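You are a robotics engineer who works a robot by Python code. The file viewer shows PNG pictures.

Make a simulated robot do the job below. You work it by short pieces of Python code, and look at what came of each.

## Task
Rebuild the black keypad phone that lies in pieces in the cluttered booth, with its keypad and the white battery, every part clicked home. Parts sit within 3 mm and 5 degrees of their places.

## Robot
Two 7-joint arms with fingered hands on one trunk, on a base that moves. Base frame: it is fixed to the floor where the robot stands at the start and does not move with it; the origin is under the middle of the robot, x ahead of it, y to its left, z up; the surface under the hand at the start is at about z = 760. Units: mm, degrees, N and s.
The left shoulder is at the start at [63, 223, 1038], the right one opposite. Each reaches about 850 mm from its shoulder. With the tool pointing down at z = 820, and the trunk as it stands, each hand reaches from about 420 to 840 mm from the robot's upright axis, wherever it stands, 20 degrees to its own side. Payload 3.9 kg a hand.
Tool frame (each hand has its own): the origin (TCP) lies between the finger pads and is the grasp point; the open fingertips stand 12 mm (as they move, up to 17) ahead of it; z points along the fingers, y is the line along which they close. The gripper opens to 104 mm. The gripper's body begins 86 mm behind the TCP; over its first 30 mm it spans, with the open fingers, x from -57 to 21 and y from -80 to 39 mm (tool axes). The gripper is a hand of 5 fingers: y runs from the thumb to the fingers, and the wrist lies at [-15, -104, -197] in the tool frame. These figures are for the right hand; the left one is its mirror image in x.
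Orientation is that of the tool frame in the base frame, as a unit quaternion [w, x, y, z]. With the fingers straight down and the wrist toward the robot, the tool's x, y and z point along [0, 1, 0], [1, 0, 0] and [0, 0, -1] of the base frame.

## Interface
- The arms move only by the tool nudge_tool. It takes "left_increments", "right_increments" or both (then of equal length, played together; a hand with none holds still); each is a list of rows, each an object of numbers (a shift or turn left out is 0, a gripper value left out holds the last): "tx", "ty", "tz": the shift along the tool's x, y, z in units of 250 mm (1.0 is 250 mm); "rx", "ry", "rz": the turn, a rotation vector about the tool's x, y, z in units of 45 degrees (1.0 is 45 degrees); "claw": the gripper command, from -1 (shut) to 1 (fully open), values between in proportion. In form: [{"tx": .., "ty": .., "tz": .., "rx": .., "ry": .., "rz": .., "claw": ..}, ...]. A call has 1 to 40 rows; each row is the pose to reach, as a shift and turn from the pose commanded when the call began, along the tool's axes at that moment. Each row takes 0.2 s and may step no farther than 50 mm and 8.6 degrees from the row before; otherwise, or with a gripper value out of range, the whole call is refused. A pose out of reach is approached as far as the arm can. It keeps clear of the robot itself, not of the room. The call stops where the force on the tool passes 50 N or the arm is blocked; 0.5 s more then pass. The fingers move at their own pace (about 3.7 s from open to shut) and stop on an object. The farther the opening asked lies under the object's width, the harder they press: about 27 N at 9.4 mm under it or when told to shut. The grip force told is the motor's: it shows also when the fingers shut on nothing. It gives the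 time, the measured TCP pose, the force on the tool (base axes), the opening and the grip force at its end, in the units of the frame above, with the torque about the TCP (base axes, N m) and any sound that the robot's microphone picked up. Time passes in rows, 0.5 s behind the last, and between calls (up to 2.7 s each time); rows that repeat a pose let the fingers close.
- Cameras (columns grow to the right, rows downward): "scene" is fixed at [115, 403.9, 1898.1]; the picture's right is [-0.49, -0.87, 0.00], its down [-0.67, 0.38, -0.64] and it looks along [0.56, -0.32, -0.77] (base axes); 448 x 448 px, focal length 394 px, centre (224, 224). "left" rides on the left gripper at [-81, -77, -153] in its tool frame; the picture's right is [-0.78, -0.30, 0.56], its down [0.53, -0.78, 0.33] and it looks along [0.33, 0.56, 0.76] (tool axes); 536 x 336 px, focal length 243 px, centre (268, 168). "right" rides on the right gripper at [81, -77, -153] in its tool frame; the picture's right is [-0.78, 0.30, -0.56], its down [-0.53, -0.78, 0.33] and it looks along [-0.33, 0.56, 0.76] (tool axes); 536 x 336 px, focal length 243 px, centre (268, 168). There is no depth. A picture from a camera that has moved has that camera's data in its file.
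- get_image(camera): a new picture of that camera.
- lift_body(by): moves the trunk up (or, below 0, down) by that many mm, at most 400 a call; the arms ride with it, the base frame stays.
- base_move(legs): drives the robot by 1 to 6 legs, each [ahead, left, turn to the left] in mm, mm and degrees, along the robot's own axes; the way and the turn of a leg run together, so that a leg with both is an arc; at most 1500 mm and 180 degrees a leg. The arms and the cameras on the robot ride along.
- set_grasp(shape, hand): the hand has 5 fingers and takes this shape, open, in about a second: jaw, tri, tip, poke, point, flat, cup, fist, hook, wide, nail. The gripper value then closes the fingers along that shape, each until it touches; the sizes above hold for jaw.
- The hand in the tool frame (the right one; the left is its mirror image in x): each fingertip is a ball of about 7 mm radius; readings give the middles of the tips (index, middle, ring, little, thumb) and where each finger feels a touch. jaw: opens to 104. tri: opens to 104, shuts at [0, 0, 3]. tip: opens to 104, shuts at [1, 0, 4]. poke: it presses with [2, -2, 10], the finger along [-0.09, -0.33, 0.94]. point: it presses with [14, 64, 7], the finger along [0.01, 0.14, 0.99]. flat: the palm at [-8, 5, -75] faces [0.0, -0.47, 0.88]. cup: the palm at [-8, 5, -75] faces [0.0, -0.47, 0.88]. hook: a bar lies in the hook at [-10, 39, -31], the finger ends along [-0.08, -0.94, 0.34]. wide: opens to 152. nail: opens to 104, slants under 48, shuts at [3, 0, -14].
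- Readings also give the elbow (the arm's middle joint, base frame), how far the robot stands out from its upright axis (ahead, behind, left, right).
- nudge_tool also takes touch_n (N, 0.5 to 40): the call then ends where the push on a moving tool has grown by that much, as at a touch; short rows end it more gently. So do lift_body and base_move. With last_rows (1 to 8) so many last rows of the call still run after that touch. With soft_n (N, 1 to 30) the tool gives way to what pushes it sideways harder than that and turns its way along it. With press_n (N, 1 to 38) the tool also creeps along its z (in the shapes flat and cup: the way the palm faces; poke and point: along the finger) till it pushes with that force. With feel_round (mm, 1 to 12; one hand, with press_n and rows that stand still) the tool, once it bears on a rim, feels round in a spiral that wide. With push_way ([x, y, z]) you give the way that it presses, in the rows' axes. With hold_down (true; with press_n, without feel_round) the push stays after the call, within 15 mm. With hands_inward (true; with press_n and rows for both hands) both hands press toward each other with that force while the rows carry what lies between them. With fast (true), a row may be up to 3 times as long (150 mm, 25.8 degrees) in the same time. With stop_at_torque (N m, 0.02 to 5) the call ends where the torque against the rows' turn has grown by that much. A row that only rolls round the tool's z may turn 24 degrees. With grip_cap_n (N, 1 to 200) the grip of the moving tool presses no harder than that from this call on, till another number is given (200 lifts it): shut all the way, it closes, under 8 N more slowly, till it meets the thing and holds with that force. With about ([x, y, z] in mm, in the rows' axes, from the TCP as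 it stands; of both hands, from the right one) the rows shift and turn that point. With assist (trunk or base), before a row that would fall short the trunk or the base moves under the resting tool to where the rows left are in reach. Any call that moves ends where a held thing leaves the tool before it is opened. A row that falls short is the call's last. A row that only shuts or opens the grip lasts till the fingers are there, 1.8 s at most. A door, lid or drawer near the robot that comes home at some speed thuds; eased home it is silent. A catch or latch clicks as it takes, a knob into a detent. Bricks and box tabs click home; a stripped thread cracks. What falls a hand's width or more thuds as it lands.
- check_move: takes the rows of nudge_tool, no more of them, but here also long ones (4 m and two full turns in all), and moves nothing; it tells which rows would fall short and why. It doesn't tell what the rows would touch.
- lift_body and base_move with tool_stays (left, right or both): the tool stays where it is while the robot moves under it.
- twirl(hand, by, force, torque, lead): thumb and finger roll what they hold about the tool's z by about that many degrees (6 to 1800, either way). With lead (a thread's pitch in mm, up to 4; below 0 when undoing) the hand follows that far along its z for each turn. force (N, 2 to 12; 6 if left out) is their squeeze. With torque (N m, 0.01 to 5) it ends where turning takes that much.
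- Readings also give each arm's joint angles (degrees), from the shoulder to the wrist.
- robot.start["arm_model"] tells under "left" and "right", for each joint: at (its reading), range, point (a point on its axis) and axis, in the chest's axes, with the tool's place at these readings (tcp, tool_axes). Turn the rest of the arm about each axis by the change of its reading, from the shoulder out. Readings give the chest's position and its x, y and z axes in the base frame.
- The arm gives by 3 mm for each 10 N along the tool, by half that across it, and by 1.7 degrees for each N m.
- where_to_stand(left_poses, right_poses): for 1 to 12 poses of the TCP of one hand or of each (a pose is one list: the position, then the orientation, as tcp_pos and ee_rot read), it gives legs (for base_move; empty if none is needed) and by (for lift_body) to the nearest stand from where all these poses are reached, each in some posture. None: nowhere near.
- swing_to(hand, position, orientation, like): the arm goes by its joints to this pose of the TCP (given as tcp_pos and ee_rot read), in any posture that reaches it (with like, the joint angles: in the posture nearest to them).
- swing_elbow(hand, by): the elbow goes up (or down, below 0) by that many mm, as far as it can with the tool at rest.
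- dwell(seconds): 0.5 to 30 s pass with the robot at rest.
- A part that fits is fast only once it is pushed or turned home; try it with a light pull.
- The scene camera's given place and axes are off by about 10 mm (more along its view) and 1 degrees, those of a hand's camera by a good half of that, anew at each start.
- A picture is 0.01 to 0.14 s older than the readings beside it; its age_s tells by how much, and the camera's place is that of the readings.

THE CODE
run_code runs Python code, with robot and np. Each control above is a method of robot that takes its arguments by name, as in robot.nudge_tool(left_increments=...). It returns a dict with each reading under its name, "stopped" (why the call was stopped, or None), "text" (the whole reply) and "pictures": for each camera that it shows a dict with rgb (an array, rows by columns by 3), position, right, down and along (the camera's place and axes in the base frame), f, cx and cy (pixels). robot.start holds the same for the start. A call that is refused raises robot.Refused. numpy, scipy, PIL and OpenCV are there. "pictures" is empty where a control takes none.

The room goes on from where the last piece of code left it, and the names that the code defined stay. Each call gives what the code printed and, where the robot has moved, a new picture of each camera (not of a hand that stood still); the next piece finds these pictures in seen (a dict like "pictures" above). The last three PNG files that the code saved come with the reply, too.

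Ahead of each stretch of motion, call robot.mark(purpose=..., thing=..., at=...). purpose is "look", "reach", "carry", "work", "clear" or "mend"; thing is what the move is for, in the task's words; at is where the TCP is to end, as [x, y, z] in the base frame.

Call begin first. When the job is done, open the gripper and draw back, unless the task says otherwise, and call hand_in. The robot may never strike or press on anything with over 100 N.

Request:
begin()

```text
The code runs in /workdir/runs/start0.
clock: 0.0
left_tcp_pos: [444.1, 383.4, 1056.2]
left_ee_rot: [0.0, 0.707, 0.707, -0.001]
left_ft_force: [-0.3, 0.6, -0.1]
left_moment: [0.02, 0.02, 0.0]
left_finger_gap: 103.7
left_grip_force: 0.0
left_shape: jaw
left_fingertips: [[-6.3, 57.9, 2.6], [10.9, 59.0, 4.0], [27.9, 60.0, 0.4], [42.9, 57.5, -18.9], [-0.3, -59.7, 1.2]]
left_joint angles: [81.2, 63.2, -16.8, 110.6, 74.6, -115.3, 28.8]
left_elbow: [214.1, 509.9, 1003.7]
right_tcp_pos: [436.8, -12.3, 1077.2]
right_ee_rot: [0.001, 0.707, 0.707, -0.001]
right_ft_force: [-0.7, 0.2, 1.0]
right_moment: [-0.02, 0.02, 0.01]
right_finger_gap: 103.6
right_grip_force: 0.0
right_shape: jaw
right_fingertips: [[5.9, 57.7, 2.0], [-10.8, 59.3, 4.4], [-28.1, 58.9, 0.6], [-43.2, 56.3, -18.4], [-0.5, -59.0, 1.5]]
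right_joint angles: [120.0, 17.3, -64.6, 107.0, -101.4, 113.4, -96.4]
right_elbow: [360.4, -301.2, 1150.1]
trunk travel left (down, up): [-164.0, 228.0]
robot x, y, heading: [-1.7, 0.5, 0.2]
stands out: [521.0, 427.0, 592.0, 369.0]
chest position: [26.2, 2.1, 1045.3]
chest axes: [[0.9826, -0.0003, -0.1856], [0.0, 1.0, -0.0016], [0.1856, 0.0016, 0.9826]]
at 0 s; pictures: scene, right, left
```

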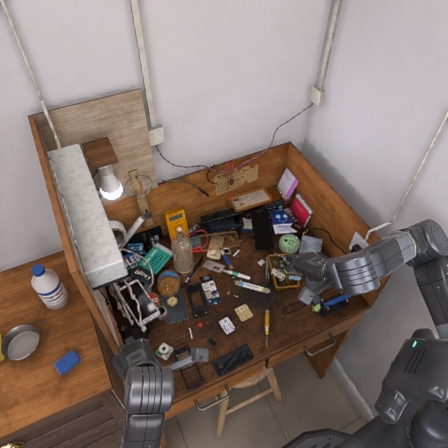

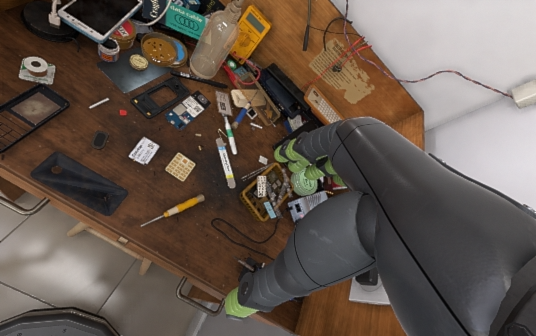

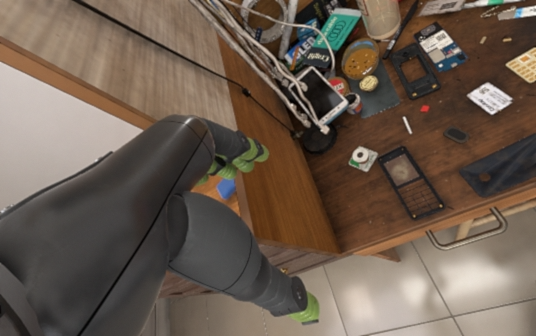

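```python
from PIL import Image
import cv2, json
print(robot.start.keys())
P=robot.start['pictures']
for k,v in P.items():
    print(k,{a:b for a,b in v.items() if a!='rgb'})
def crop(p,box,s,name):
    im=Image.fromarray(np.array(p['rgb']).astype(np.uint8)).crop(box)
    im=im.resize((im.width*s,im.height*s),Image.BICUBIC); im.save(name)
crop(P['scene'],(130,230,310,410),6,'a.png')
crop(P['right'],(0,40,260,240),5,'b.png')
crop(P['left'],(336,0,536,240),5,'c.png')
print(robot.start['arm_model'])
```

```text
dict_keys(['stopped', 'text', 'clock', 'left_tcp_pos', 'left_ee_rot', 'left_ft_force', 'left_moment', 'left_finger_gap', 'left_grip_force', 'left_shape', 'left_fingertips', 'left_joint angles', 'left_elbow', 'right_tcp_pos', 'right_ee_rot', 'right_ft_force', 'right_moment', 'right_finger_gap', 'right_grip_force', 'right_shape', 'right_fingertips', 'right_joint angles', 'right_elbow', 'trunk travel left (down, up)', 'robot x, y, heading', 'stands out', 'chest position', 'chest axes', 'pictures', 'arm_model'])
scene {'position': array([ 115. ,  403.9, 1898.1]), 'right': array([-0.4928, -0.8702,  0.    ]), 'down': array([-0.6685,  0.3786, -0.6402]), 'along': array([ 0.5571, -0.3155, -0.7682]), 'f': 393.8, 'cx': 224.0, 'cy': 224.0, 'age_s': 0.04}
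right {'position': array([ 360.7,   68.8, 1228.7]), 'right': array([ 0.2978, -0.7748,  0.5577]), 'down': array([-0.7768, -0.5362, -0.3303]), 'along': array([ 0.5549, -0.3349, -0.7615]), 'f': 243.3, 'cx': 268.0, 'cy': 168.0, 'age_s': 0.045}
left {'position': array([ 368.6,  301.3, 1208.6]), 'right': array([-0.2961, -0.777 , -0.5554]), 'down': array([-0.7781,  0.5335, -0.3316]), 'along': array([ 0.554 ,  0.334 , -0.7626]), 'f': 243.3, 'cx': 268.0, 'cy': 168.0, 'age_s': 0.044}
{'left': {'at': [81.24, 63.22, -16.79, 110.59, 74.56, -115.31, 28.82], 'range': [[-66.0, 170.0], [-23.0, 147.0], [-147.0, 147.0], [2.0, 144.0], [-164.0, 164.0], [-115.0, 115.0], [-172.0, 172.0]], 'point': [[38.0, 151.8, 0.6], [38.0, 221.3, 0.7], [81.8, 309.1, -5.8], [191.8, 511.2, -2.9], [224.0, 484.7, 86.7], [268.6, 394.8, 266.2], [309.3, 394.9, 229.2]], 'axis': [[0.0003, -1.0, -0.0016], [0.1506, -0.0016, 0.9886], [-0.4452, -0.893, 0.0664], [0.8015, -0.4305, -0.415], [-0.2171, 0.4372, -0.8728], [-0.3236, -0.8757, -0.3582], [-0.7398, -0.0019, 0.6729]], 'slides': [False, False, False, False, False, False, False], 'tcp': [407.9, 380.3, 91.8], 'tool_axes': [[-0.0008, 1.0, 0.0019], [0.9826, 0.0005, 0.1859], [0.1859, 0.002, -0.9826]]}, 'right': {'at': [119.96, 17.29, -64.59, 107.0, -101.38, 113.41, -96.44], 'range': [[-66.0, 170.0], [-23.0, 147.0], [-147.0, 147.0], [2.0, 144.0], [-164.0, 164.0], [-115.0, 115.0], [-172.0, 172.0]], 'point': [[38.1, -155.3, 0.1], [38.1, -224.8, 0.0], [119.4, -254.0, 47.0], [309.2, -305.1, 166.7], [303.4, -217.5, 212.2], [257.1, -30.2, 283.2], [297.7, -30.1, 246.2]], 'axis': [[0.0003, -1.0, -0.0016], [0.5009, 0.0016, -0.8655], [0.8265, -0.2977, 0.4778], [-0.5627, -0.411, 0.7173], [-0.2252, 0.9111, 0.3453], [-0.6688, 0.1132, -0.7348], [0.7397, 0.0019, -0.6729]], 'slides': [False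, False, False, False, False, False, False], 'tcp': [396.3, -14.8, 108.8], 'tool_axes': [[-0.0007, 1.0, 0.002], [0.9826, 0.0003, 0.1858], [0.1858, 0.0021, -0.9826]]}}
at 0 s; pictures: a.png, b.png, c.png
```

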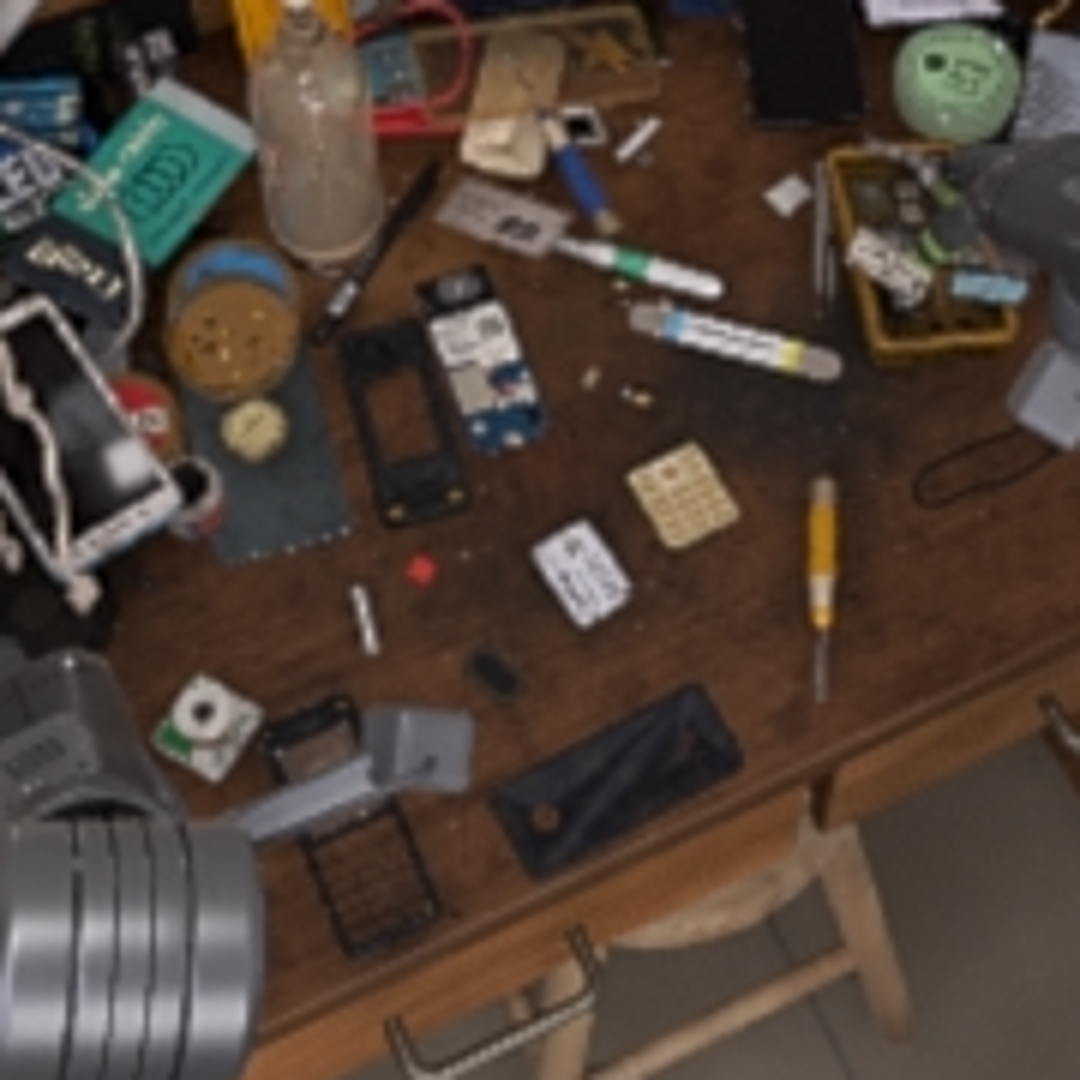

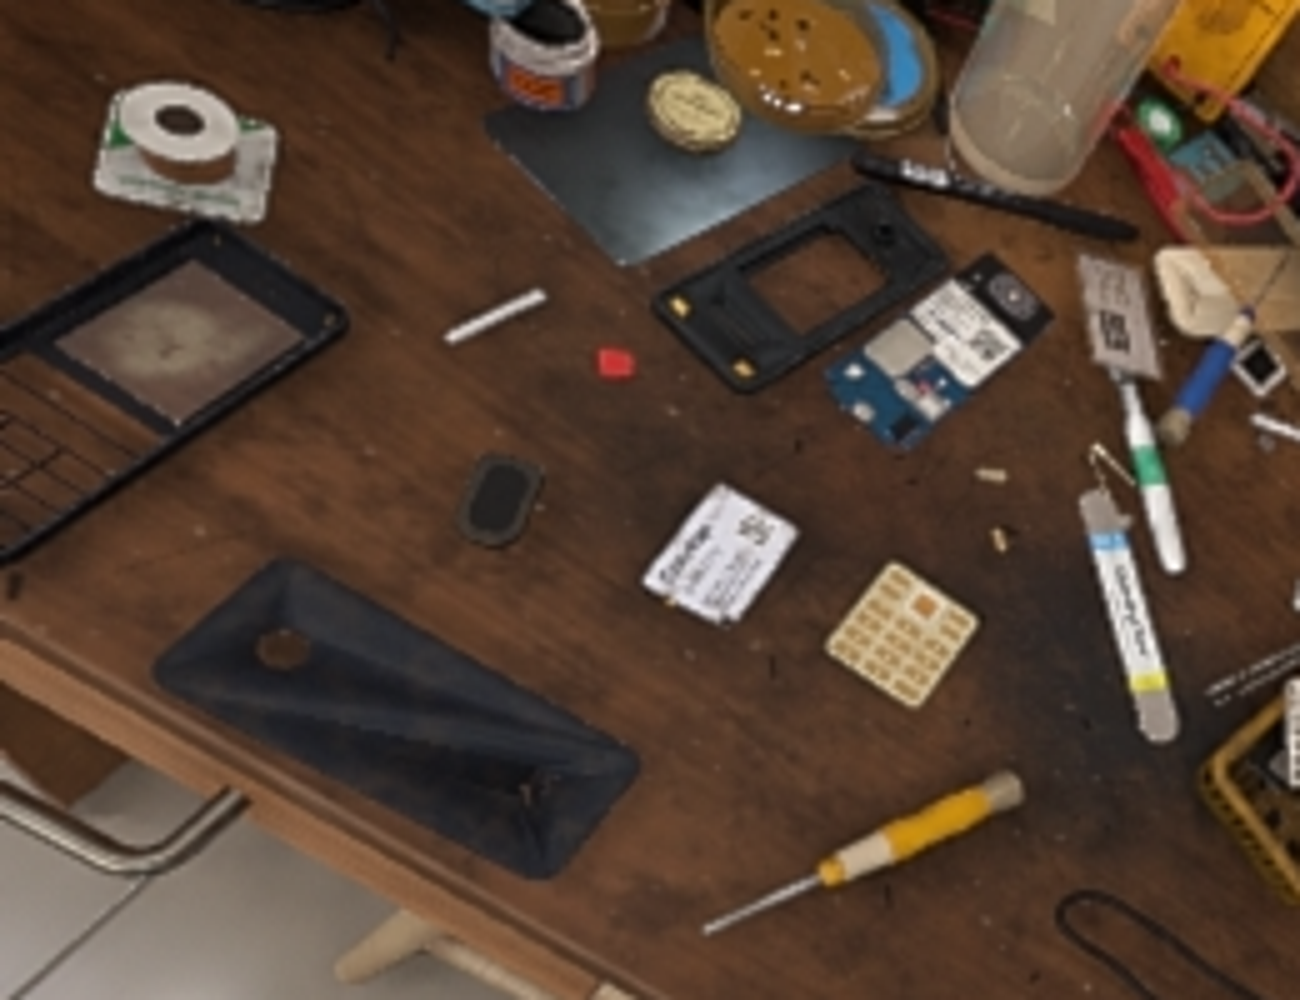

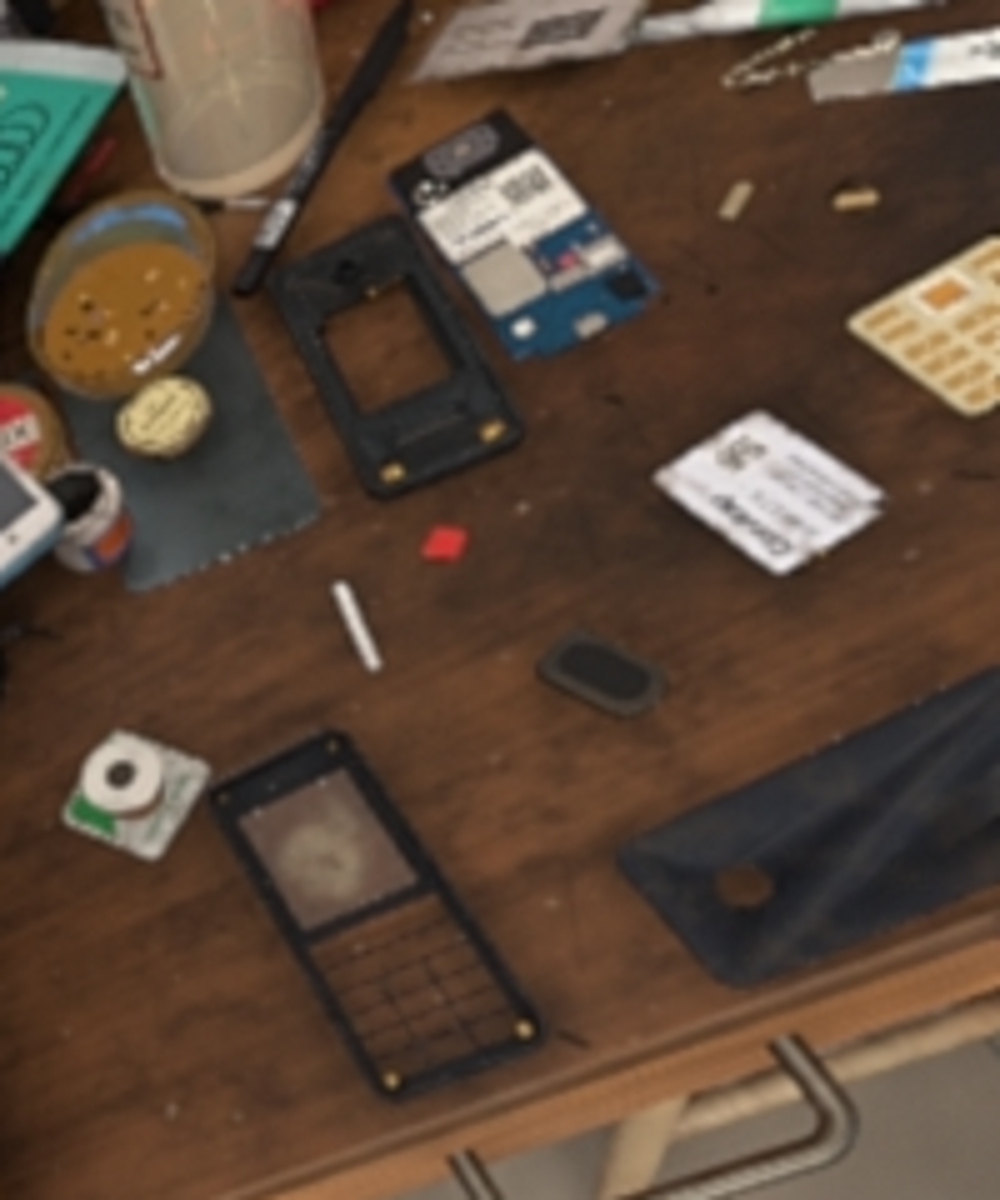

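```python
from PIL import ImageDraw
from scipy.spatial.transform import Rotation as Rot
def proj(p,X):
    X=np.asarray(X,float); d=X-np.array(p['position'])
    z=d@np.array(p['along'])
    return np.stack([p['cx']+p['f']*(d@np.array(p['right']))/z, p['cy']+p['f']*(d@np.array(p['down']))/z],-1)
def ray(p,u,v):
    d=np.array(p['along'])+(u-p['cx'])/p['f']*np.array(p['right'])+(v-p['cy'])/p['f']*np.array(p['down'])
    return np.array(p['position']),d/np.linalg.norm(d)
def back(p,u,v,z):
    o,d=ray(p,u,v); return o+d*(z-o[2])/d[2]
def ortho(p,x0,x1,y0,y1,z,s,name=None,grid=10,gain=1.0,gam=1.0):
    # up = +x, left = +y
    xs=x1-(np.arange(int((x1-x0)*s))+.5)/s; ys=y1-(np.arange(int((y1-y0)*s))+.5)/s
    X,Y=np.meshgrid(xs,ys,indexing='ij')
    uv=proj(p,np.stack([X,Y,np.full_like(X,z)],-1)).astype(np.float32)-0.5
    im=cv2.remap(np.array(p['rgb']).astype(np.float32),uv[...,0],uv[...,1],cv2.INTER_CUBIC)
    im=np.clip(255*(np.clip(im,0,255)/255*gain)**gam,0,255).astype(np.uint8)
    I=Image.fromarray(im)
    if grid:
        D=ImageDraw.Draw(I)
        for x in range(int(np.ceil(x0/grid)*grid),int(x1)+1,grid):
            D.text((0,(x1-x)*s-5),str(x),fill=(255,255,0))
            for y in range(int(np.ceil(y0/grid)*grid),int(y1)+1,grid):
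                c=((y1-y)*s,(x1-x)*s); D.ellipse([c[0]-1,c[1]-1,c[0]+1,c[1]+1],fill=(0,255,255))
        for y in range(int(np.ceil(y0/grid)*grid),int(y1)+1,grid):
            D.text(((y1-y)*s-8,0),str(y),fill=(255,255,0))
    if name: I.save(name)
    return I
r=robot.get_image(camera='left'); print(r.keys(), r['text'])
def avg(cam,n=6):
    ps=[robot.get_image(camera=cam)['pictures'][cam] for i in range(n)]
    p=dict(ps[-1]); p['rgb']=np.mean([np.array(q['rgb'],float) for q in ps],0); return p
A0={c:avg(c,4) for c in ['scene','left','right']}
for c,n in zip(['scene','left','right'],'abc'):
    ortho(A0[c],400,740,0,360,762,3,n+'.png',grid=20,gam=0.7)
print(robot.get_image(camera='left')['text'])
```

```text
dict_keys(['stopped', 'text', 'taken', 'pictures']) taken
taken
at 0 s; pictures: a.png, b.png, c.png
```

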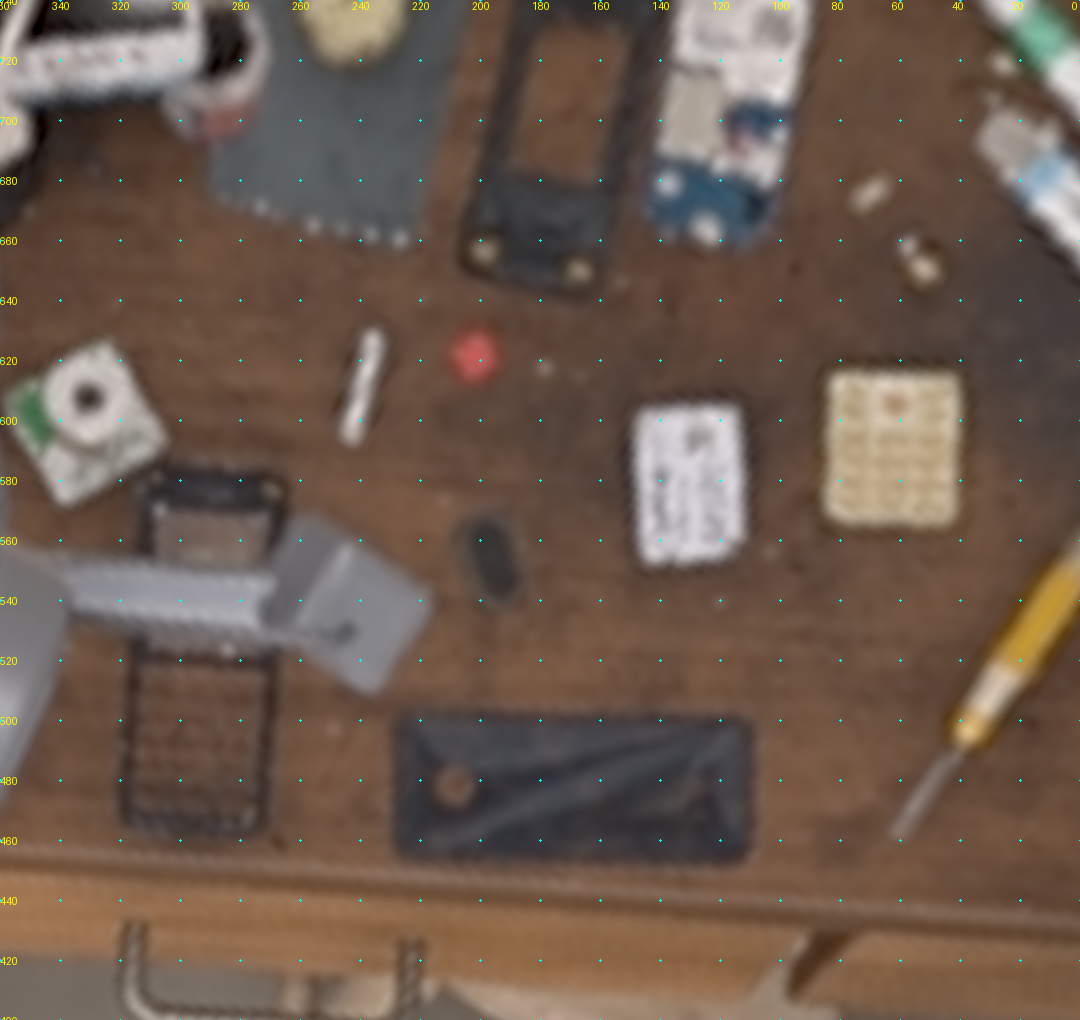

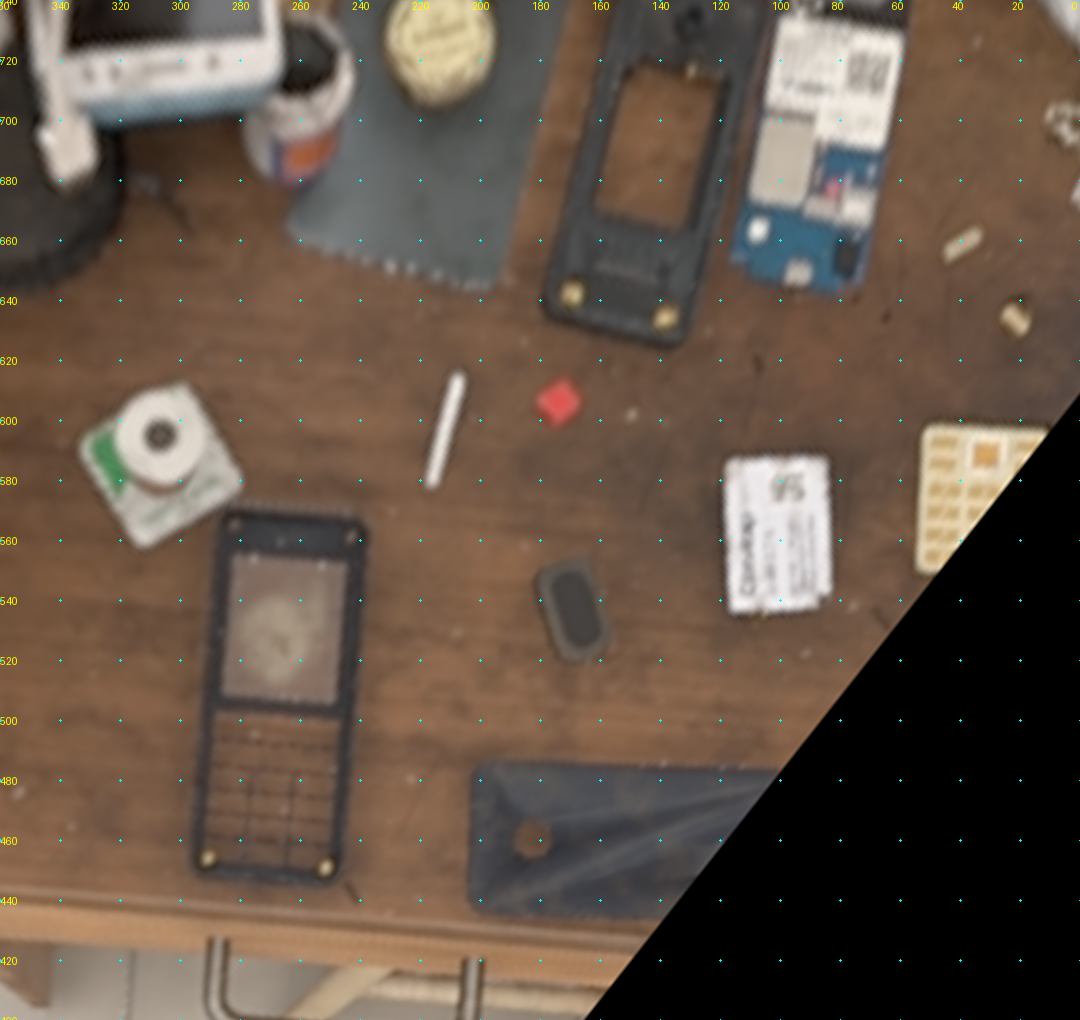

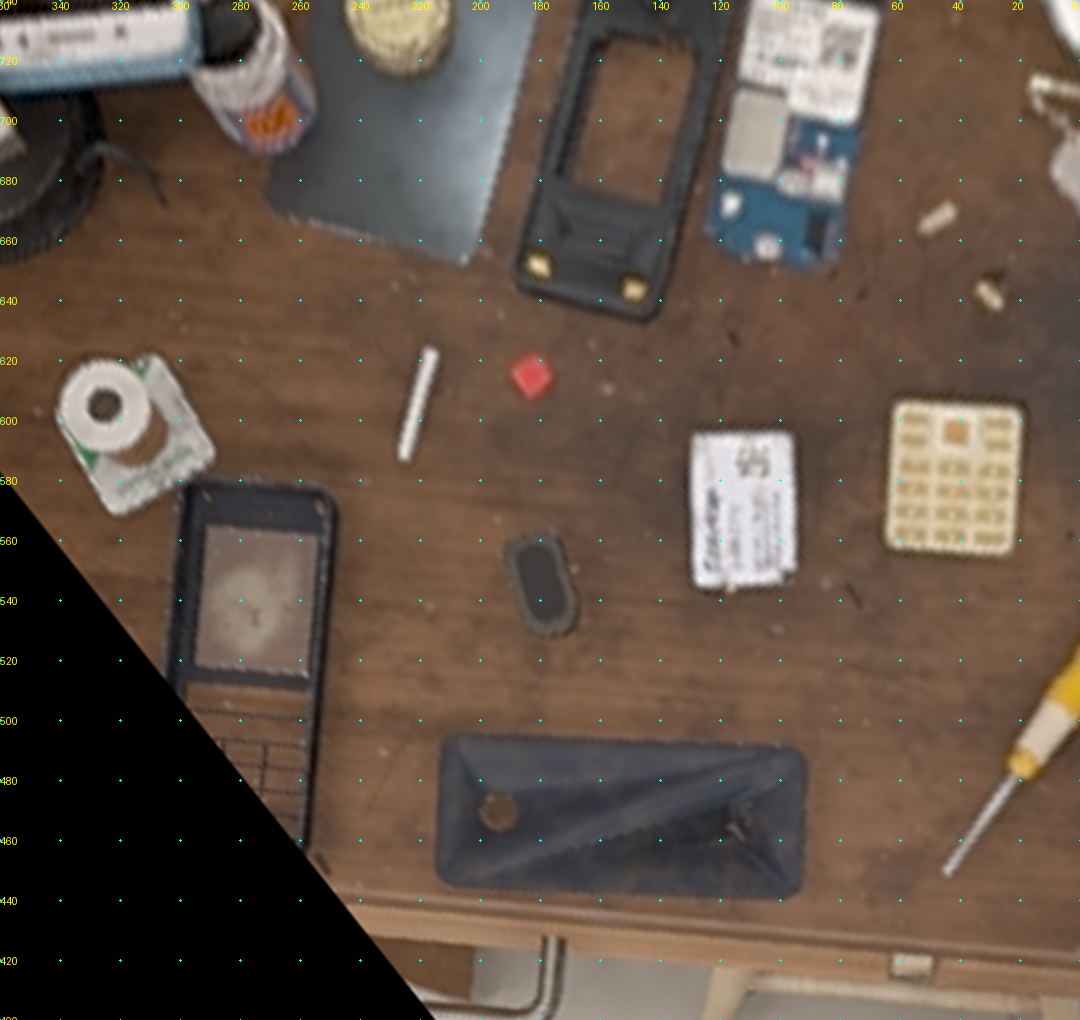

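```python
def crop(p,box,s,name,gam=1.0,gain=1.0):
    a=np.clip(255*(np.array(p['rgb'],float)/255*gain)**gam,0,255).astype(np.uint8)
    im=Image.fromarray(a).crop(box)
    im=im.resize((int(im.width*s),int(im.height*s)),Image.LANCZOS); im.save(name); return im
crop(A0['scene'],(0,80,448,448),3,'a.png',0.7)
crop(A0['right'],(0,0,536,336),2.5,'b.png',0.7)
crop(A0['left'],(0,0,536,336),2.5,'c.png',0.7)
```

```text
at 0 s; pictures: a.png, b.png, c.png
```

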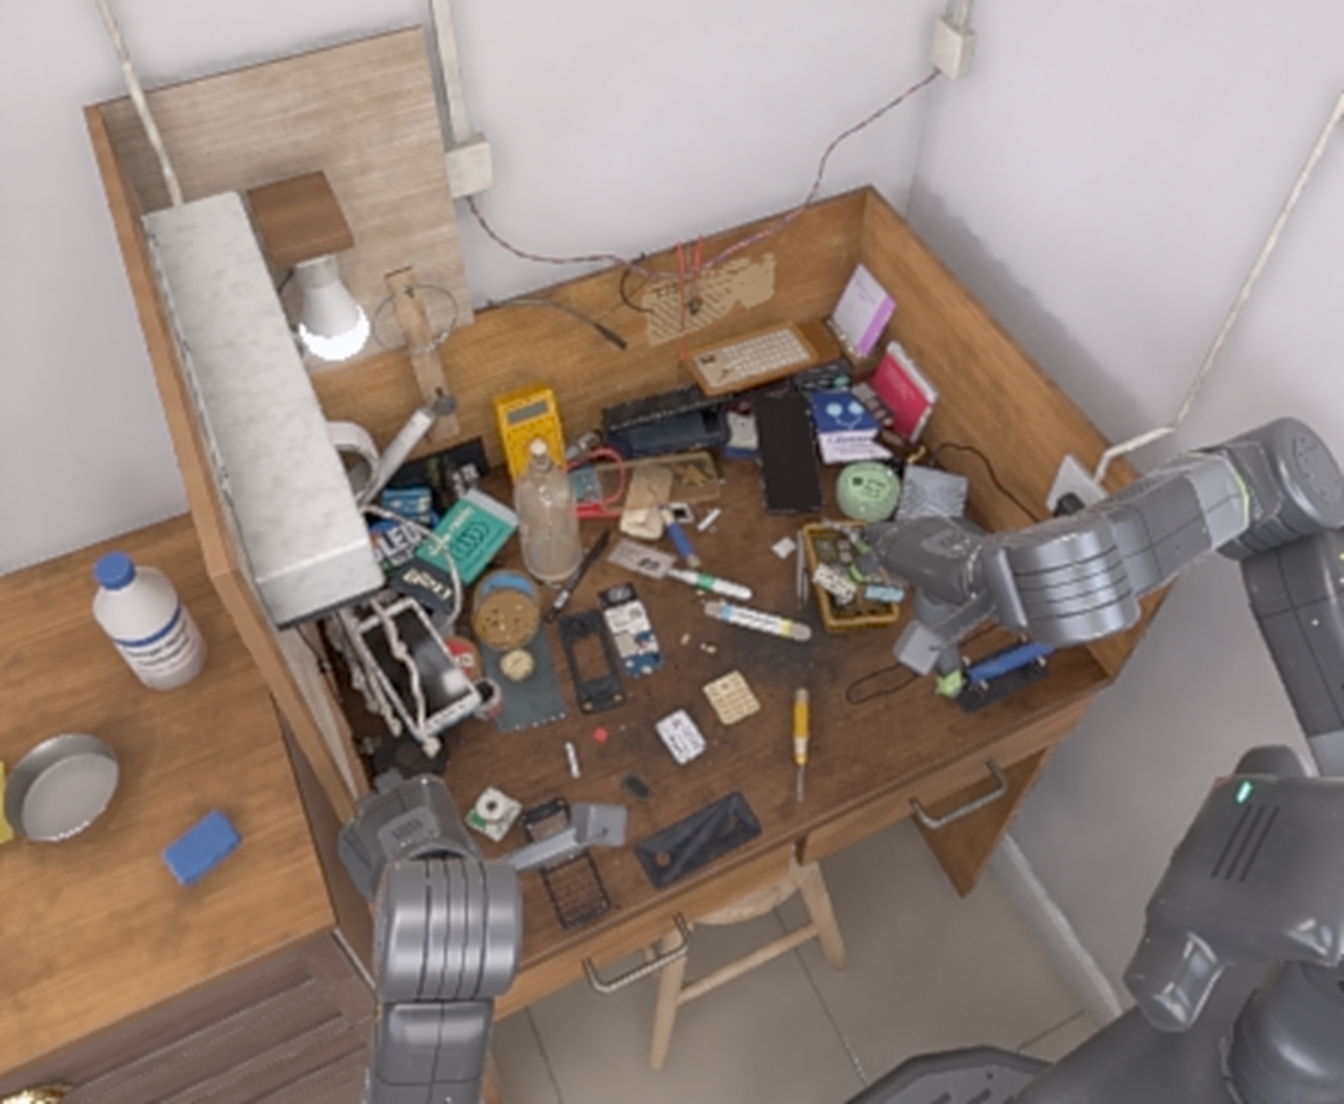

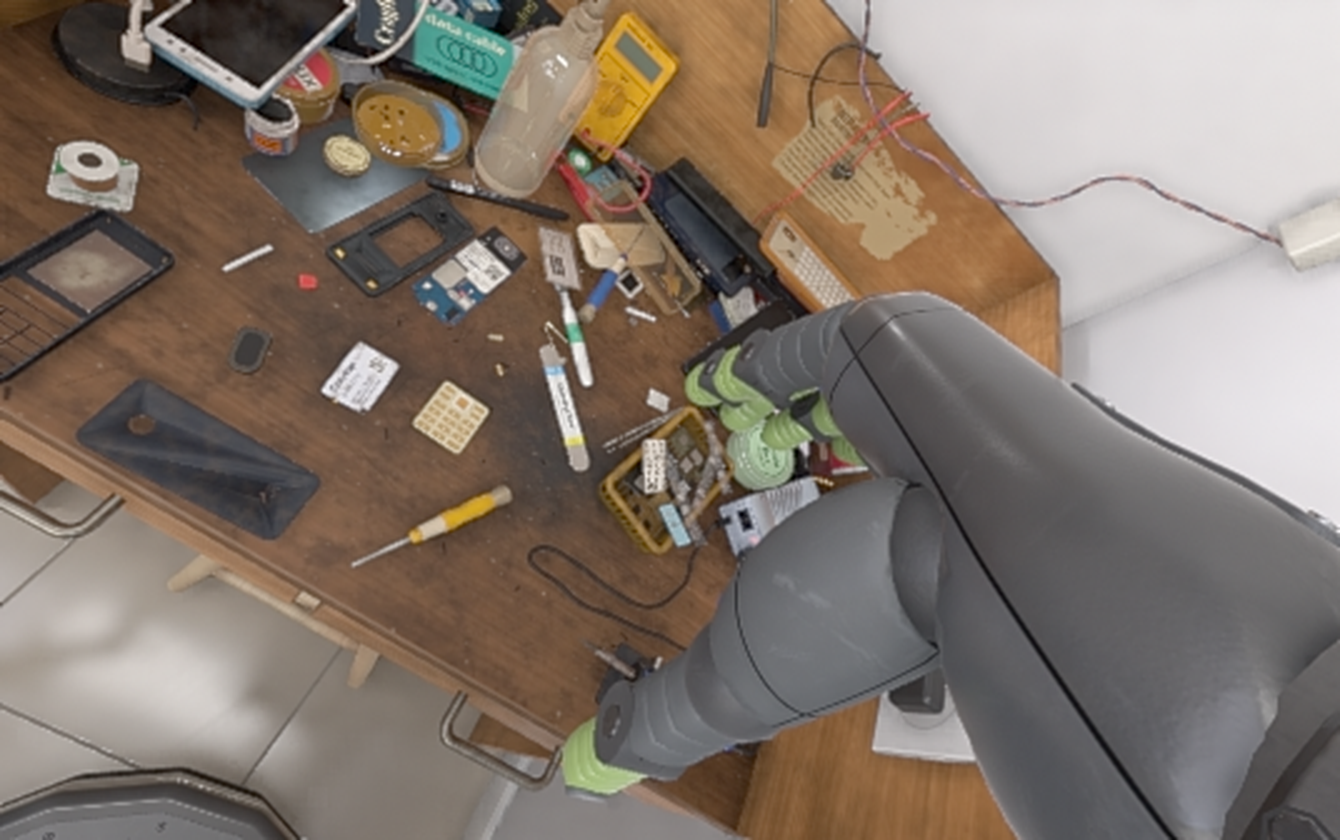

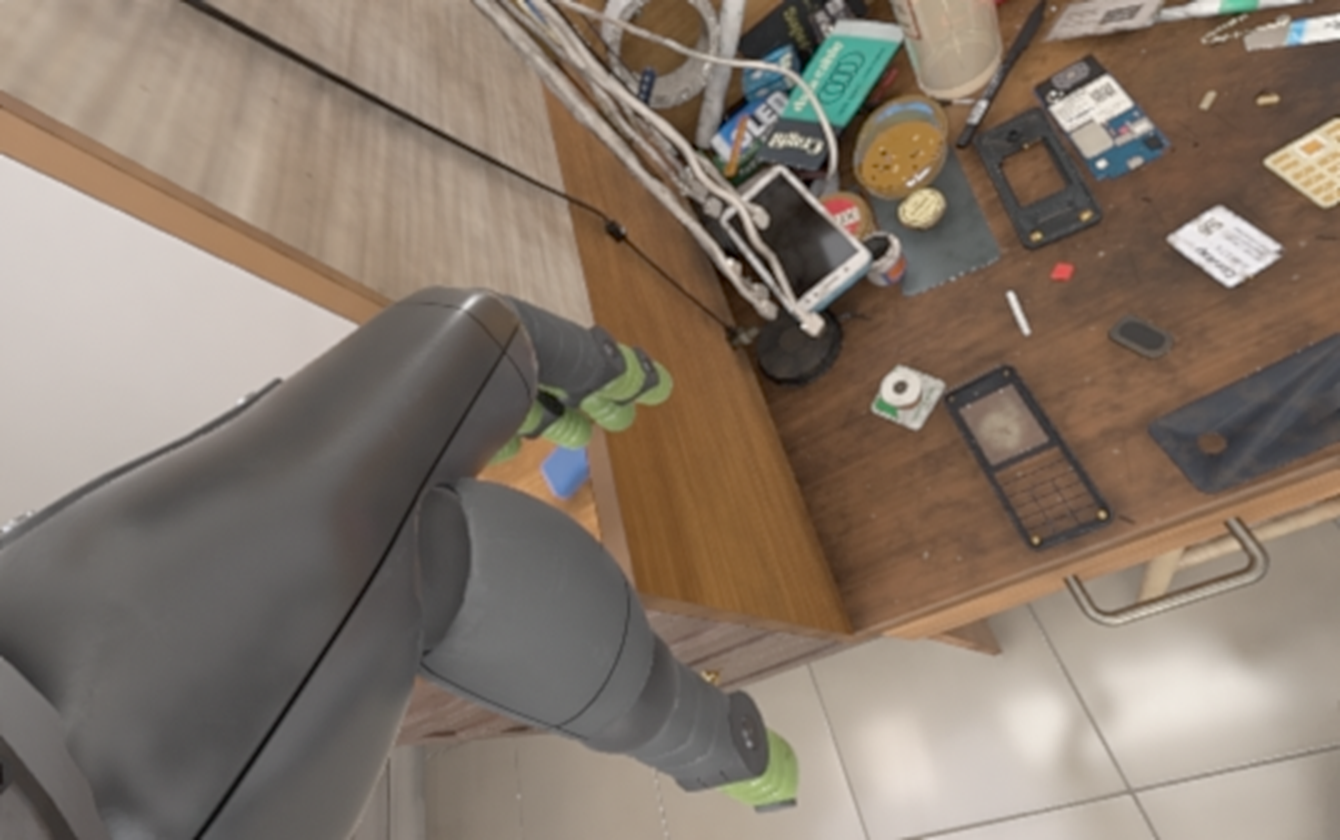

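```python
def Ryaw(psi):
    a=np.radians(psi); y=np.array([np.cos(a),np.sin(a),0]); z=np.array([0,0,-1.]); x=np.cross(y,z)
    return np.stack([x,y,z],1)
def q_of(R):
    q=Rot.from_matrix(R).as_quat(); return [float(q[3]),float(q[0]),float(q[1]),float(q[2])]
def R_of(q): return Rot.from_quat([q[1],q[2],q[3],q[0]]).as_matrix()
def pose(p,psi): return [float(v) for v in p]+q_of(Ryaw(psi))
def row(p0,R0,p,R,claw=None):
    t=R0.T@(np.array(p,float)-p0)/250; rv=np.degrees(Rot.from_matrix(R0.T@R).as_rotvec())/45
    d=dict(tx=t[0],ty=t[1],tz=t[2],rx=rv[0],ry=rv[1],rz=rv[2]); d={k:float(v) for k,v in d.items()}
    if claw is not None: d['claw']=float(claw)
    return d
S=robot.start
T={'key':([578,36,765],88),'shell':([510,270,770],85),'board':([700,90,765],78),'mid':([695,145,765],77),'bat':([566,106,765],92),'bat2':([566,106,765],-88),'cov':([465,148,765],-2),'cov2':([465,148,765],178),'shell2':([510,270,770],-95)}
for h in ['right','left']:
  for k,(p,psi) in T.items():
    r=robot.where_to_stand(**{h+'_poses':[pose(p,psi)]}); print(h,k,r['text'])
print(robot.where_to_stand(right_poses=[pose(*T[k]) for k in ['key','shell','board','mid','bat']])['text'])
print(back(A0['right'],70,308,300),back(A0['right'],70,308,200))
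print(back(A0['left'],850/2.5,630/2.5,760),back(A0['left'],770/2.5,420/2.5,760))
```

```text
right key legs: []
by: -100.0
right shell legs: [[75.0, 75.0, 0.0]]
by: 0.0
right board legs: [[150.0, 75.0, 0.0]]
by: 0.0
right mid legs: [[150.0, 0.0, 0.0]]
by: -100.0
right bat legs: [[75.0, 0.0, 0.0]]
by: 0.0
right bat2 legs: [[75.0, 150.0, 0.0]]
by: 0.0
right cov legs: []
by: 0.0
right cov2 legs: [[75.0, 75.0, 0.0]]
by: -100.0
right shell2 legs: [[150.0, 225.0, 0.0]]
by: 0.0
left key legs: [[75.0, -75.0, 0.0]]
by: 0.0
left shell legs: []
by: 0.0
left board legs: [[75.0, -75.0, 0.0]]
by: -100.0
left mid legs: [[75.0, 0.0, 0.0]]
by: -100.0
left bat legs: [[75.0, 0.0, 0.0]]
by: 0.0
left bat2 legs: []
by: -100.0
left cov legs: []
by: 0.0
left cov2 legs: []
by: -100.0
left shell2 legs: []
by: 0.0
legs: [[150.0, 0.0, 0.0]]
by: -100.0
[271.86247915  60.27517244 300.        ] [262.29668602  59.35724119 200.        ]
[453.77324179 425.46463643 760.        ] [634.06821343 409.65630294 760.        ]
at 0 s; pictures: scene
```

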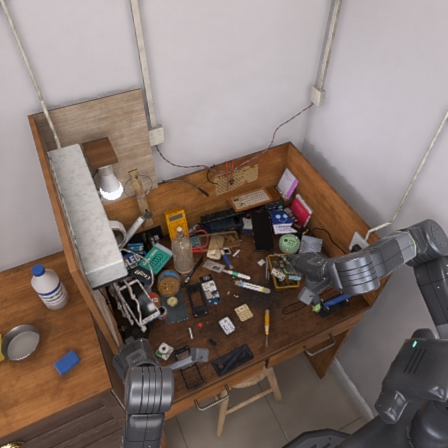

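```python
from scipy.optimize import least_squares
def tri(obs):
    A=np.zeros((3,3));b=np.zeros(3)
    for p,u,v in obs:
        o,d=ray(p,u,v);M=np.eye(3)-np.outer(d,d);A+=M;b+=M@o
    X=np.linalg.solve(A,b); return X,[np.round(proj(p,X)-[u,v],1) for p,u,v in obs]
np.set_printoptions(precision=2,suppress=True,linewidth=160)
sc=A0['scene']; f=lambda u,v:(u/3,v/3+80)
print('stool legs',back(sc,*f(658,1065),0),back(sc,*f(838,960),0))
print('stool seat',back(sc,*f(735,920),450),back(A0['right'],290/2.5,625/2.5,450))
print('desk right foot',back(sc,*f(968,893),0),'wall floor',back(sc,*f(1000,880),0),back(sc,*f(1095,1000),0))
print('base front',back(sc,*f(960,1048),200),back(sc,*f(960,1048),300))
print('part lower front top',tri([(sc,*f(335,925)),(A0['left'],640/2.5,597/2.5)]))
for z in (900,950,1000): print(z,back(A0['left'],640/2.5,597/2.5,z),back(A0['left'],590/2.5,320/2.5,z))
def backy(p,u,v,y):
    o,d=ray(p,u,v); return o+d*(y-o[1])/d[1]
print('upper partition edge',backy(A0['left'],0,92/2.5,418),backy(A0['left'],385/2.5,300/2.5,418))
print('cable end',tri([(A0['left'],812/2.5,325/2.5),(A0['right'],138/2.5,55/2.5)]))
print('bottle top',tri([(sc,*f(538,448)),(A0['right'],600/2.5,-10/2.5)]),back(A0['right'],508/2.5,170/2.5,760))
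print('shelf',[back(sc,*f(382,585),z) for z in (1150,1200,1250,1300)])
AM=robot.start['arm_model']
def fk(h,q,full=False):
    m=AM[h]; R=np.eye(3); t=np.zeros(3); pts=[]
    for i in range(7):
        a=np.array(m['axis'][i]);a/=np.linalg.norm(a);c=np.array(m['point'][i])
        pts.append(R@c+t)
        Ri=Rot.from_rotvec(a*np.radians(q[i]-m['at'][i])).as_matrix()
        t=R@(c-Ri@c)+t; R=R@Ri
    p=R@np.array(m['tcp'])+t; Rt=R@np.array(m['tool_axes']).T
    return (p,Rt,pts) if full else (p,Rt)
def ik(h,p,R,cp,cR,q0=None,n=6):
    pl=cR.T@(np.array(p)-cp); Rl=cR.T@R; rg=np.array(AM[h]['range']); mid=rg.mean(1); hw=(rg[:,1]-rg[:,0])/2
    best=None; rng=np.random.default_rng(0)
    for k in range(n):
        x0=np.clip(np.array(q0 if q0 is not None else AM[h]['at'])+(rng.normal(0,40,7) if k else 0),rg[:,0]+1,rg[:,1]-1)
        def res(q):
            a,b=fk(h,q); return np.r_[a-pl,np.degrees(Rot.from_matrix(b.T@Rl).as_rotvec())*3,0.5*((q-mid)/hw)**3]
        s=least_squares(res,x0,bounds=(rg[:,0],rg[:,1]),max_nfev=60)
        if best is None or s.cost<best.cost-1e-3: best=s
    pts=fk(h,best.x,True)[2]
    return best.x,np.linalg.norm(best.fun[:6]),cR@pts[3]+cp,cR@pts[5]+cp
cp=np.array(S['chest position']); cR=np.array(S['chest axes']).T
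for h in ['left','right']:
    p,R,pts=fk(h,S[h+'_joint angles'],True); print(cR@p+cp,[cR@x+cp for x in pts])
```

```text
stool legs [464.74 229.1    0.  ] [455.41 -79.6    0.  ]
stool seat [472.15 115.7  450.  ] [428.95  48.67 450.  ]
desk right foot [ 437.13 -315.42    0.  ] wall floor [ 428.13 -372.5     0.  ] [ 219.52 -381.18    0.  ]
base front [ 251.22 -104.95  200.  ] [243.19 -74.99 300.  ]
part lower front top (array([500.89, 489.79, 915.26]), [array([1.7, 4.3]), array([-3.3, -6.7])])
900 [495.56 497.05 900.  ] [718.91 470.65 900.  ]
950 [474.99 465.34 950.  ] [662.15 443.21 950.  ]
1000 [ 454.42  433.62 1000.  ] [ 605.4   415.77 1000.  ]
upper partition edge [ 536.73  418.   1212.22] [ 535.19  418.   1122.58]
cable end (array([662.41, 334.58, 806.57]), [array([-0.9, -1.3]), array([-1.1,  1.5])])
bottle top (array([860.83, 137.51, 946.34]), [array([ 1.2, -2.2]), array([-4. , -0.1])]) [841.86 124.4  760.  ]
shelf [array([ 634.9 ,  357.44, 1150.  ]), array([ 600.16,  360.54, 1200.  ]), array([ 565.41,  363.65, 1250.  ]), array([ 530.66,  366.75, 1300.  ])]
[ 444.05  382.14 1058.84] [array([  63.65,  153.89, 1038.59]), array([  63.67,  223.39, 1038.58]), array([ 105.52,  311.15, 1023.88]), array([ 214.2 ,  513.18, 1005.89]), array([ 262.52,  486.79, 1087.96]), array([ 339.75,  397.11, 1256.14]), array([ 372.83,  397.1 , 1212.2 ])]
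[ 435.89  -12.66 1078.94] [array([  63.66, -153.21, 1038.58]), array([  63.64, -222.71, 1038.59]), array([ 152.22, -251.88, 1069.79]), array([ 360.87, -302.88, 1152.4 ]), array([ 363.6 , -215.2 , 1198.04]), array([ 331.28,  -27.76, 1276.06]), array([ 364.35,  -27.73, 1232.2 ])]
at 0 s; pictures: none, as the robot has not moved
```

```python
def chest(bx,by,h,dz):
    Rz=Rot.from_euler('z',h,degrees=True).as_matrix()
    return Rz@cp+np.array([bx,by,dz]),Rz@cR
for st in [(100,100,20,-50),(100,100,20,-100),(100,150,15,0),(80,130,20,-100)]:
    c,Rc=chest(*st); print(st)
    for k,(p,psi) in list(T.items())+[('shellup',([510,270,850],85))]:
        q,e,el,w=ik('right',p,Ryaw(psi),c,Rc,n=2); print('  ',k,q.round(0),round(e,1),el.round(0))
```

```text
(100, 100, 20, -50)
   key [ 143.   61. -147.  130. -101.   30. -172.] 43.7 [ 458. -307. 1089.]
   shell [ 106.   31. -100.  114. -103.   47. -156.] 0.0 [ 560. -132. 1012.]
   board [ 135.   45. -144.  107.  -90.   19. -172.] 42.9 [ 506. -228. 1110.]
   mid [ 123.   44. -126.  102.  -90.   29. -172.] 32.1 [ 530. -209. 1071.]
   bat [ 141.   46. -147.  126.  -95.   18. -172.] 31.0 [ 492. -237. 1129.]
   bat2 [ 122.   18. -122.  101.  -72.  100.    2.] 0.0 [ 546.  -63. 1094.]
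   cov [ 122.   18. -114.  139. -112.   93.  -36.] 0.0 [ 545.  -63. 1095.]
   cov2 [103.  33. -98. 105. -52.  82.  89.] 0.0 [ 560. -141. 1000.]
   shell2 [ 116.  -10. -116.   71.  -60.  106.    8.] 0.0 [ 501.   89. 1067.]
   shellup [ 107.   32.  -87.  113.  -94.   59. -160.] 0.0 [ 559. -134. 1024.]
(100, 100, 20, -100)
   key [ 153.   61. -147.  132.  -93.   34. -172.] 51.3 [ 441. -314. 1060.]
   shell [ 107.   32.  -92.  114.  -97.   54. -159.] 0.0 [ 559. -135.  969.]
   board [ 132.   52. -129.  108.  -90.   34. -172.] 48.7 [ 499. -256. 1040.]
   mid [ 120.   47. -112.  103.  -90.   42. -172.] 36.1 [ 525. -225. 1009.]
   bat [ 142.   52. -136.  128.  -90.   31. -172.] 39.7 [ 480. -264. 1069.]
   bat2 [ 130.   17. -123.  101.  -65.  101.   -2.] 0.0 [ 528.  -66. 1087.]
   cov [ 131.   20. -109.  139. -102.   91.  -41.] 0.0 [ 527.  -81. 1090.]
   cov2 [110.  33. -98. 105. -46.  84.  90.] 0.0 [ 556. -143.  983.]
   shell2 [ 123.  -10. -116.   71.  -54.  108.    6.] 0.0 [ 490.   85. 1054.]
   shellup [ 109.   30.  -80.  111.  -89.   66. -162.] 0.0 [ 558. -129.  985.]
(100, 150, 15, 0)
   key [ 133.   60. -147.  127. -111.   24. -172.] 50.4 [ 440. -279. 1117.]
   shell [ 105.   32. -109.  115. -107.   38. -159.] 0.0 [ 538. -125. 1054.]
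   board [ 129.   42. -147.  104.  -96.   11. -172.] 46.7 [ 494. -195. 1141.]
   mid [ 126.   35. -144.  101.  -90.   11. -172.] 36.8 [ 512. -155. 1143.]
   bat [ 132.   47. -147.  124. -105.   15. -172.] 34.8 [ 479. -217. 1146.]
   bat2 [ 113.   20. -120.  103.  -82.  100.    1.] 0.0 [ 542.  -61. 1099.]
   cov [ 116.   19. -124.  142. -127.   91.  -35.] 0.0 [ 539.  -56. 1113.]
   cov2 [  98.   34. -100.  105.  -58.   82.   83.] 0.0 [ 535. -136. 1020.]
   shell2 [ 111.   -8. -117.   78.  -67.  102.    9.] 0.0 [ 509.   97. 1087.]
   shellup [ 105.   34.  -93.  117.  -97.   52. -164.] 0.0 [ 534. -138. 1057.]
(80, 130, 20, -100)
   key [ 153.   66. -147.  131.  -96.   39. -172.] 65.3 [ 411. -299. 1044.]
   shell [ 104.   38.  -89.  115.  -95.   56. -165.] 0.0 [ 534. -138.  956.]
   board [ 140.   51. -142.  108.  -90.   27. -172.] 59.2 [ 466. -229. 1065.]
   mid [ 126.   49. -121.  103.  -90.   37. -172.] 46.5 [ 494. -208. 1026.]
   bat [ 150.   52. -147.  129.  -92.   26. -172.] 51.3 [ 442. -243. 1088.]
   bat2 [ 131.   22. -124.  102.  -69.  102.   -5.] 0.0 [ 510.  -65. 1084.]
   cov [ 129.   29. -110.  142. -106.   92.  -46.] 0.0 [ 512. -101. 1074.]
   cov2 [111.  38. -99. 105. -46.  87.  86.] 0.0 [ 530. -140.  984.]
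   shell2 [ 125.   -5. -118.   76.  -55.  106.    4.] 0.0 [ 482.   89. 1063.]
   shellup [ 106.   36.  -76.  111.  -87.   68. -167.] 0.0 [ 535. -128.  971.]
at 0 s; pictures: none, as the robot has not moved
```

```python
for st in [(100,100,20,-50),(100,100,20,0)]:
    c,Rc=chest(*st); print(st)
    for k,(p,psi) in list(T.items())+[('shellup',([510,270,850],85)),('bat3',([566,106,765],-2)),('shell3',([530,270,770],175))]:
        q,e,el,w=ik('right',p,Ryaw(psi),c,Rc,q0=[70,30,-60,110,70,-60,20 if abs(psi-85)<30 else (-70 if psi>100 else (110 if psi>-50 else -160))],n=1); print('  ',k,q.round(0),round(e,1),el.round(0))
```

```text
(100, 100, 20, -50)
   key [ 63.  69. -50. 119.  95. -65. -25.] 0.0 [ 444. -331.  917.]
   shell [ 87.  31. -79. 114.  70. -63.  18.] 0.0 [ 555. -133.  925.]
   board [ 74.  51. -56.  93.  88. -69. -24.] 0.0 [ 508. -247.  899.]
   mid [ 78.  44. -62.  92.  84. -66. -16.] 0.0 [ 528. -212.  904.]
   bat [ 76.  59. -65. 118.  92. -63. -18.] 0.0 [ 491. -283.  919.]
   bat2 [ 108.   23. -103.  102.   98. -115. -172.] 6.4 [ 562.  -86. 1022.]
   cov [ 119.   19. -112.  139.   67.  -96.  143.] 0.0 [ 550.  -67. 1082.]
   cov2 [ 95.  33. -88. 105. 122. -88. -87.] 0.0 [ 558. -144.  963.]
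   shell2 [ 111.   -8. -108.   71.  113. -111. -169.] 0.0 [ 513.   81. 1041.]
   shellup [ 95.  30. -73. 113.  80. -70.  18.] 0.0 [ 561. -124.  967.]
   bat3 [ 110.   41. -106.  133.   55.  -93.  115.] 0.0 [ 546. -189. 1027.]
   shell3 [ 96.  11. -87.  70. 122. -95. -95.] 0.0 [556. -17. 965.]
(100, 100, 20, 0)
   key [ 52.  67. -47. 117.  90. -62. -28.] 0.0 [ 435. -329.  941.]
   shell [ 77.  30. -76. 113.  63. -63.  15.] 0.0 [ 541. -135.  927.]
   board [ 68.  50. -57.  91.  86. -64. -27.] 0.0 [ 501. -248.  930.]
   mid [ 73.  44. -62.  90.  81. -62. -19.] 0.0 [ 520. -211.  930.]
   bat [ 67.  57. -63. 116.  86. -60. -21.] 0.0 [ 481. -282.  940.]
   bat2 [  99.   23. -102.  101.   90. -115. -172.] 5.6 [ 564.  -85. 1028.]
   cov [ 108.   19. -115.  137.   55. -100.  143.] 0.0 [ 562.  -63. 1069.]
   cov2 [ 90.  33. -90. 103. 117. -86. -90.] 0.0 [ 555. -143.  984.]
   shell2 [ 105.   -9. -110.   70.  108. -109. -169.] 0.0 [ 515.   85. 1055.]
   shellup [ 92.  31. -79. 114.  75. -64.  19.] 0.0 [ 559. -132. 1000.]
   bat3 [  98.   41. -104.  131.   44.  -94.  115.] 0.0 [ 548. -189. 1023.]
   shell3 [ 91.  10. -87.  68. 118. -92. -97.] 0.0 [552. -15. 985.]
at 0 s; pictures: none, as the robot has not moved
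```

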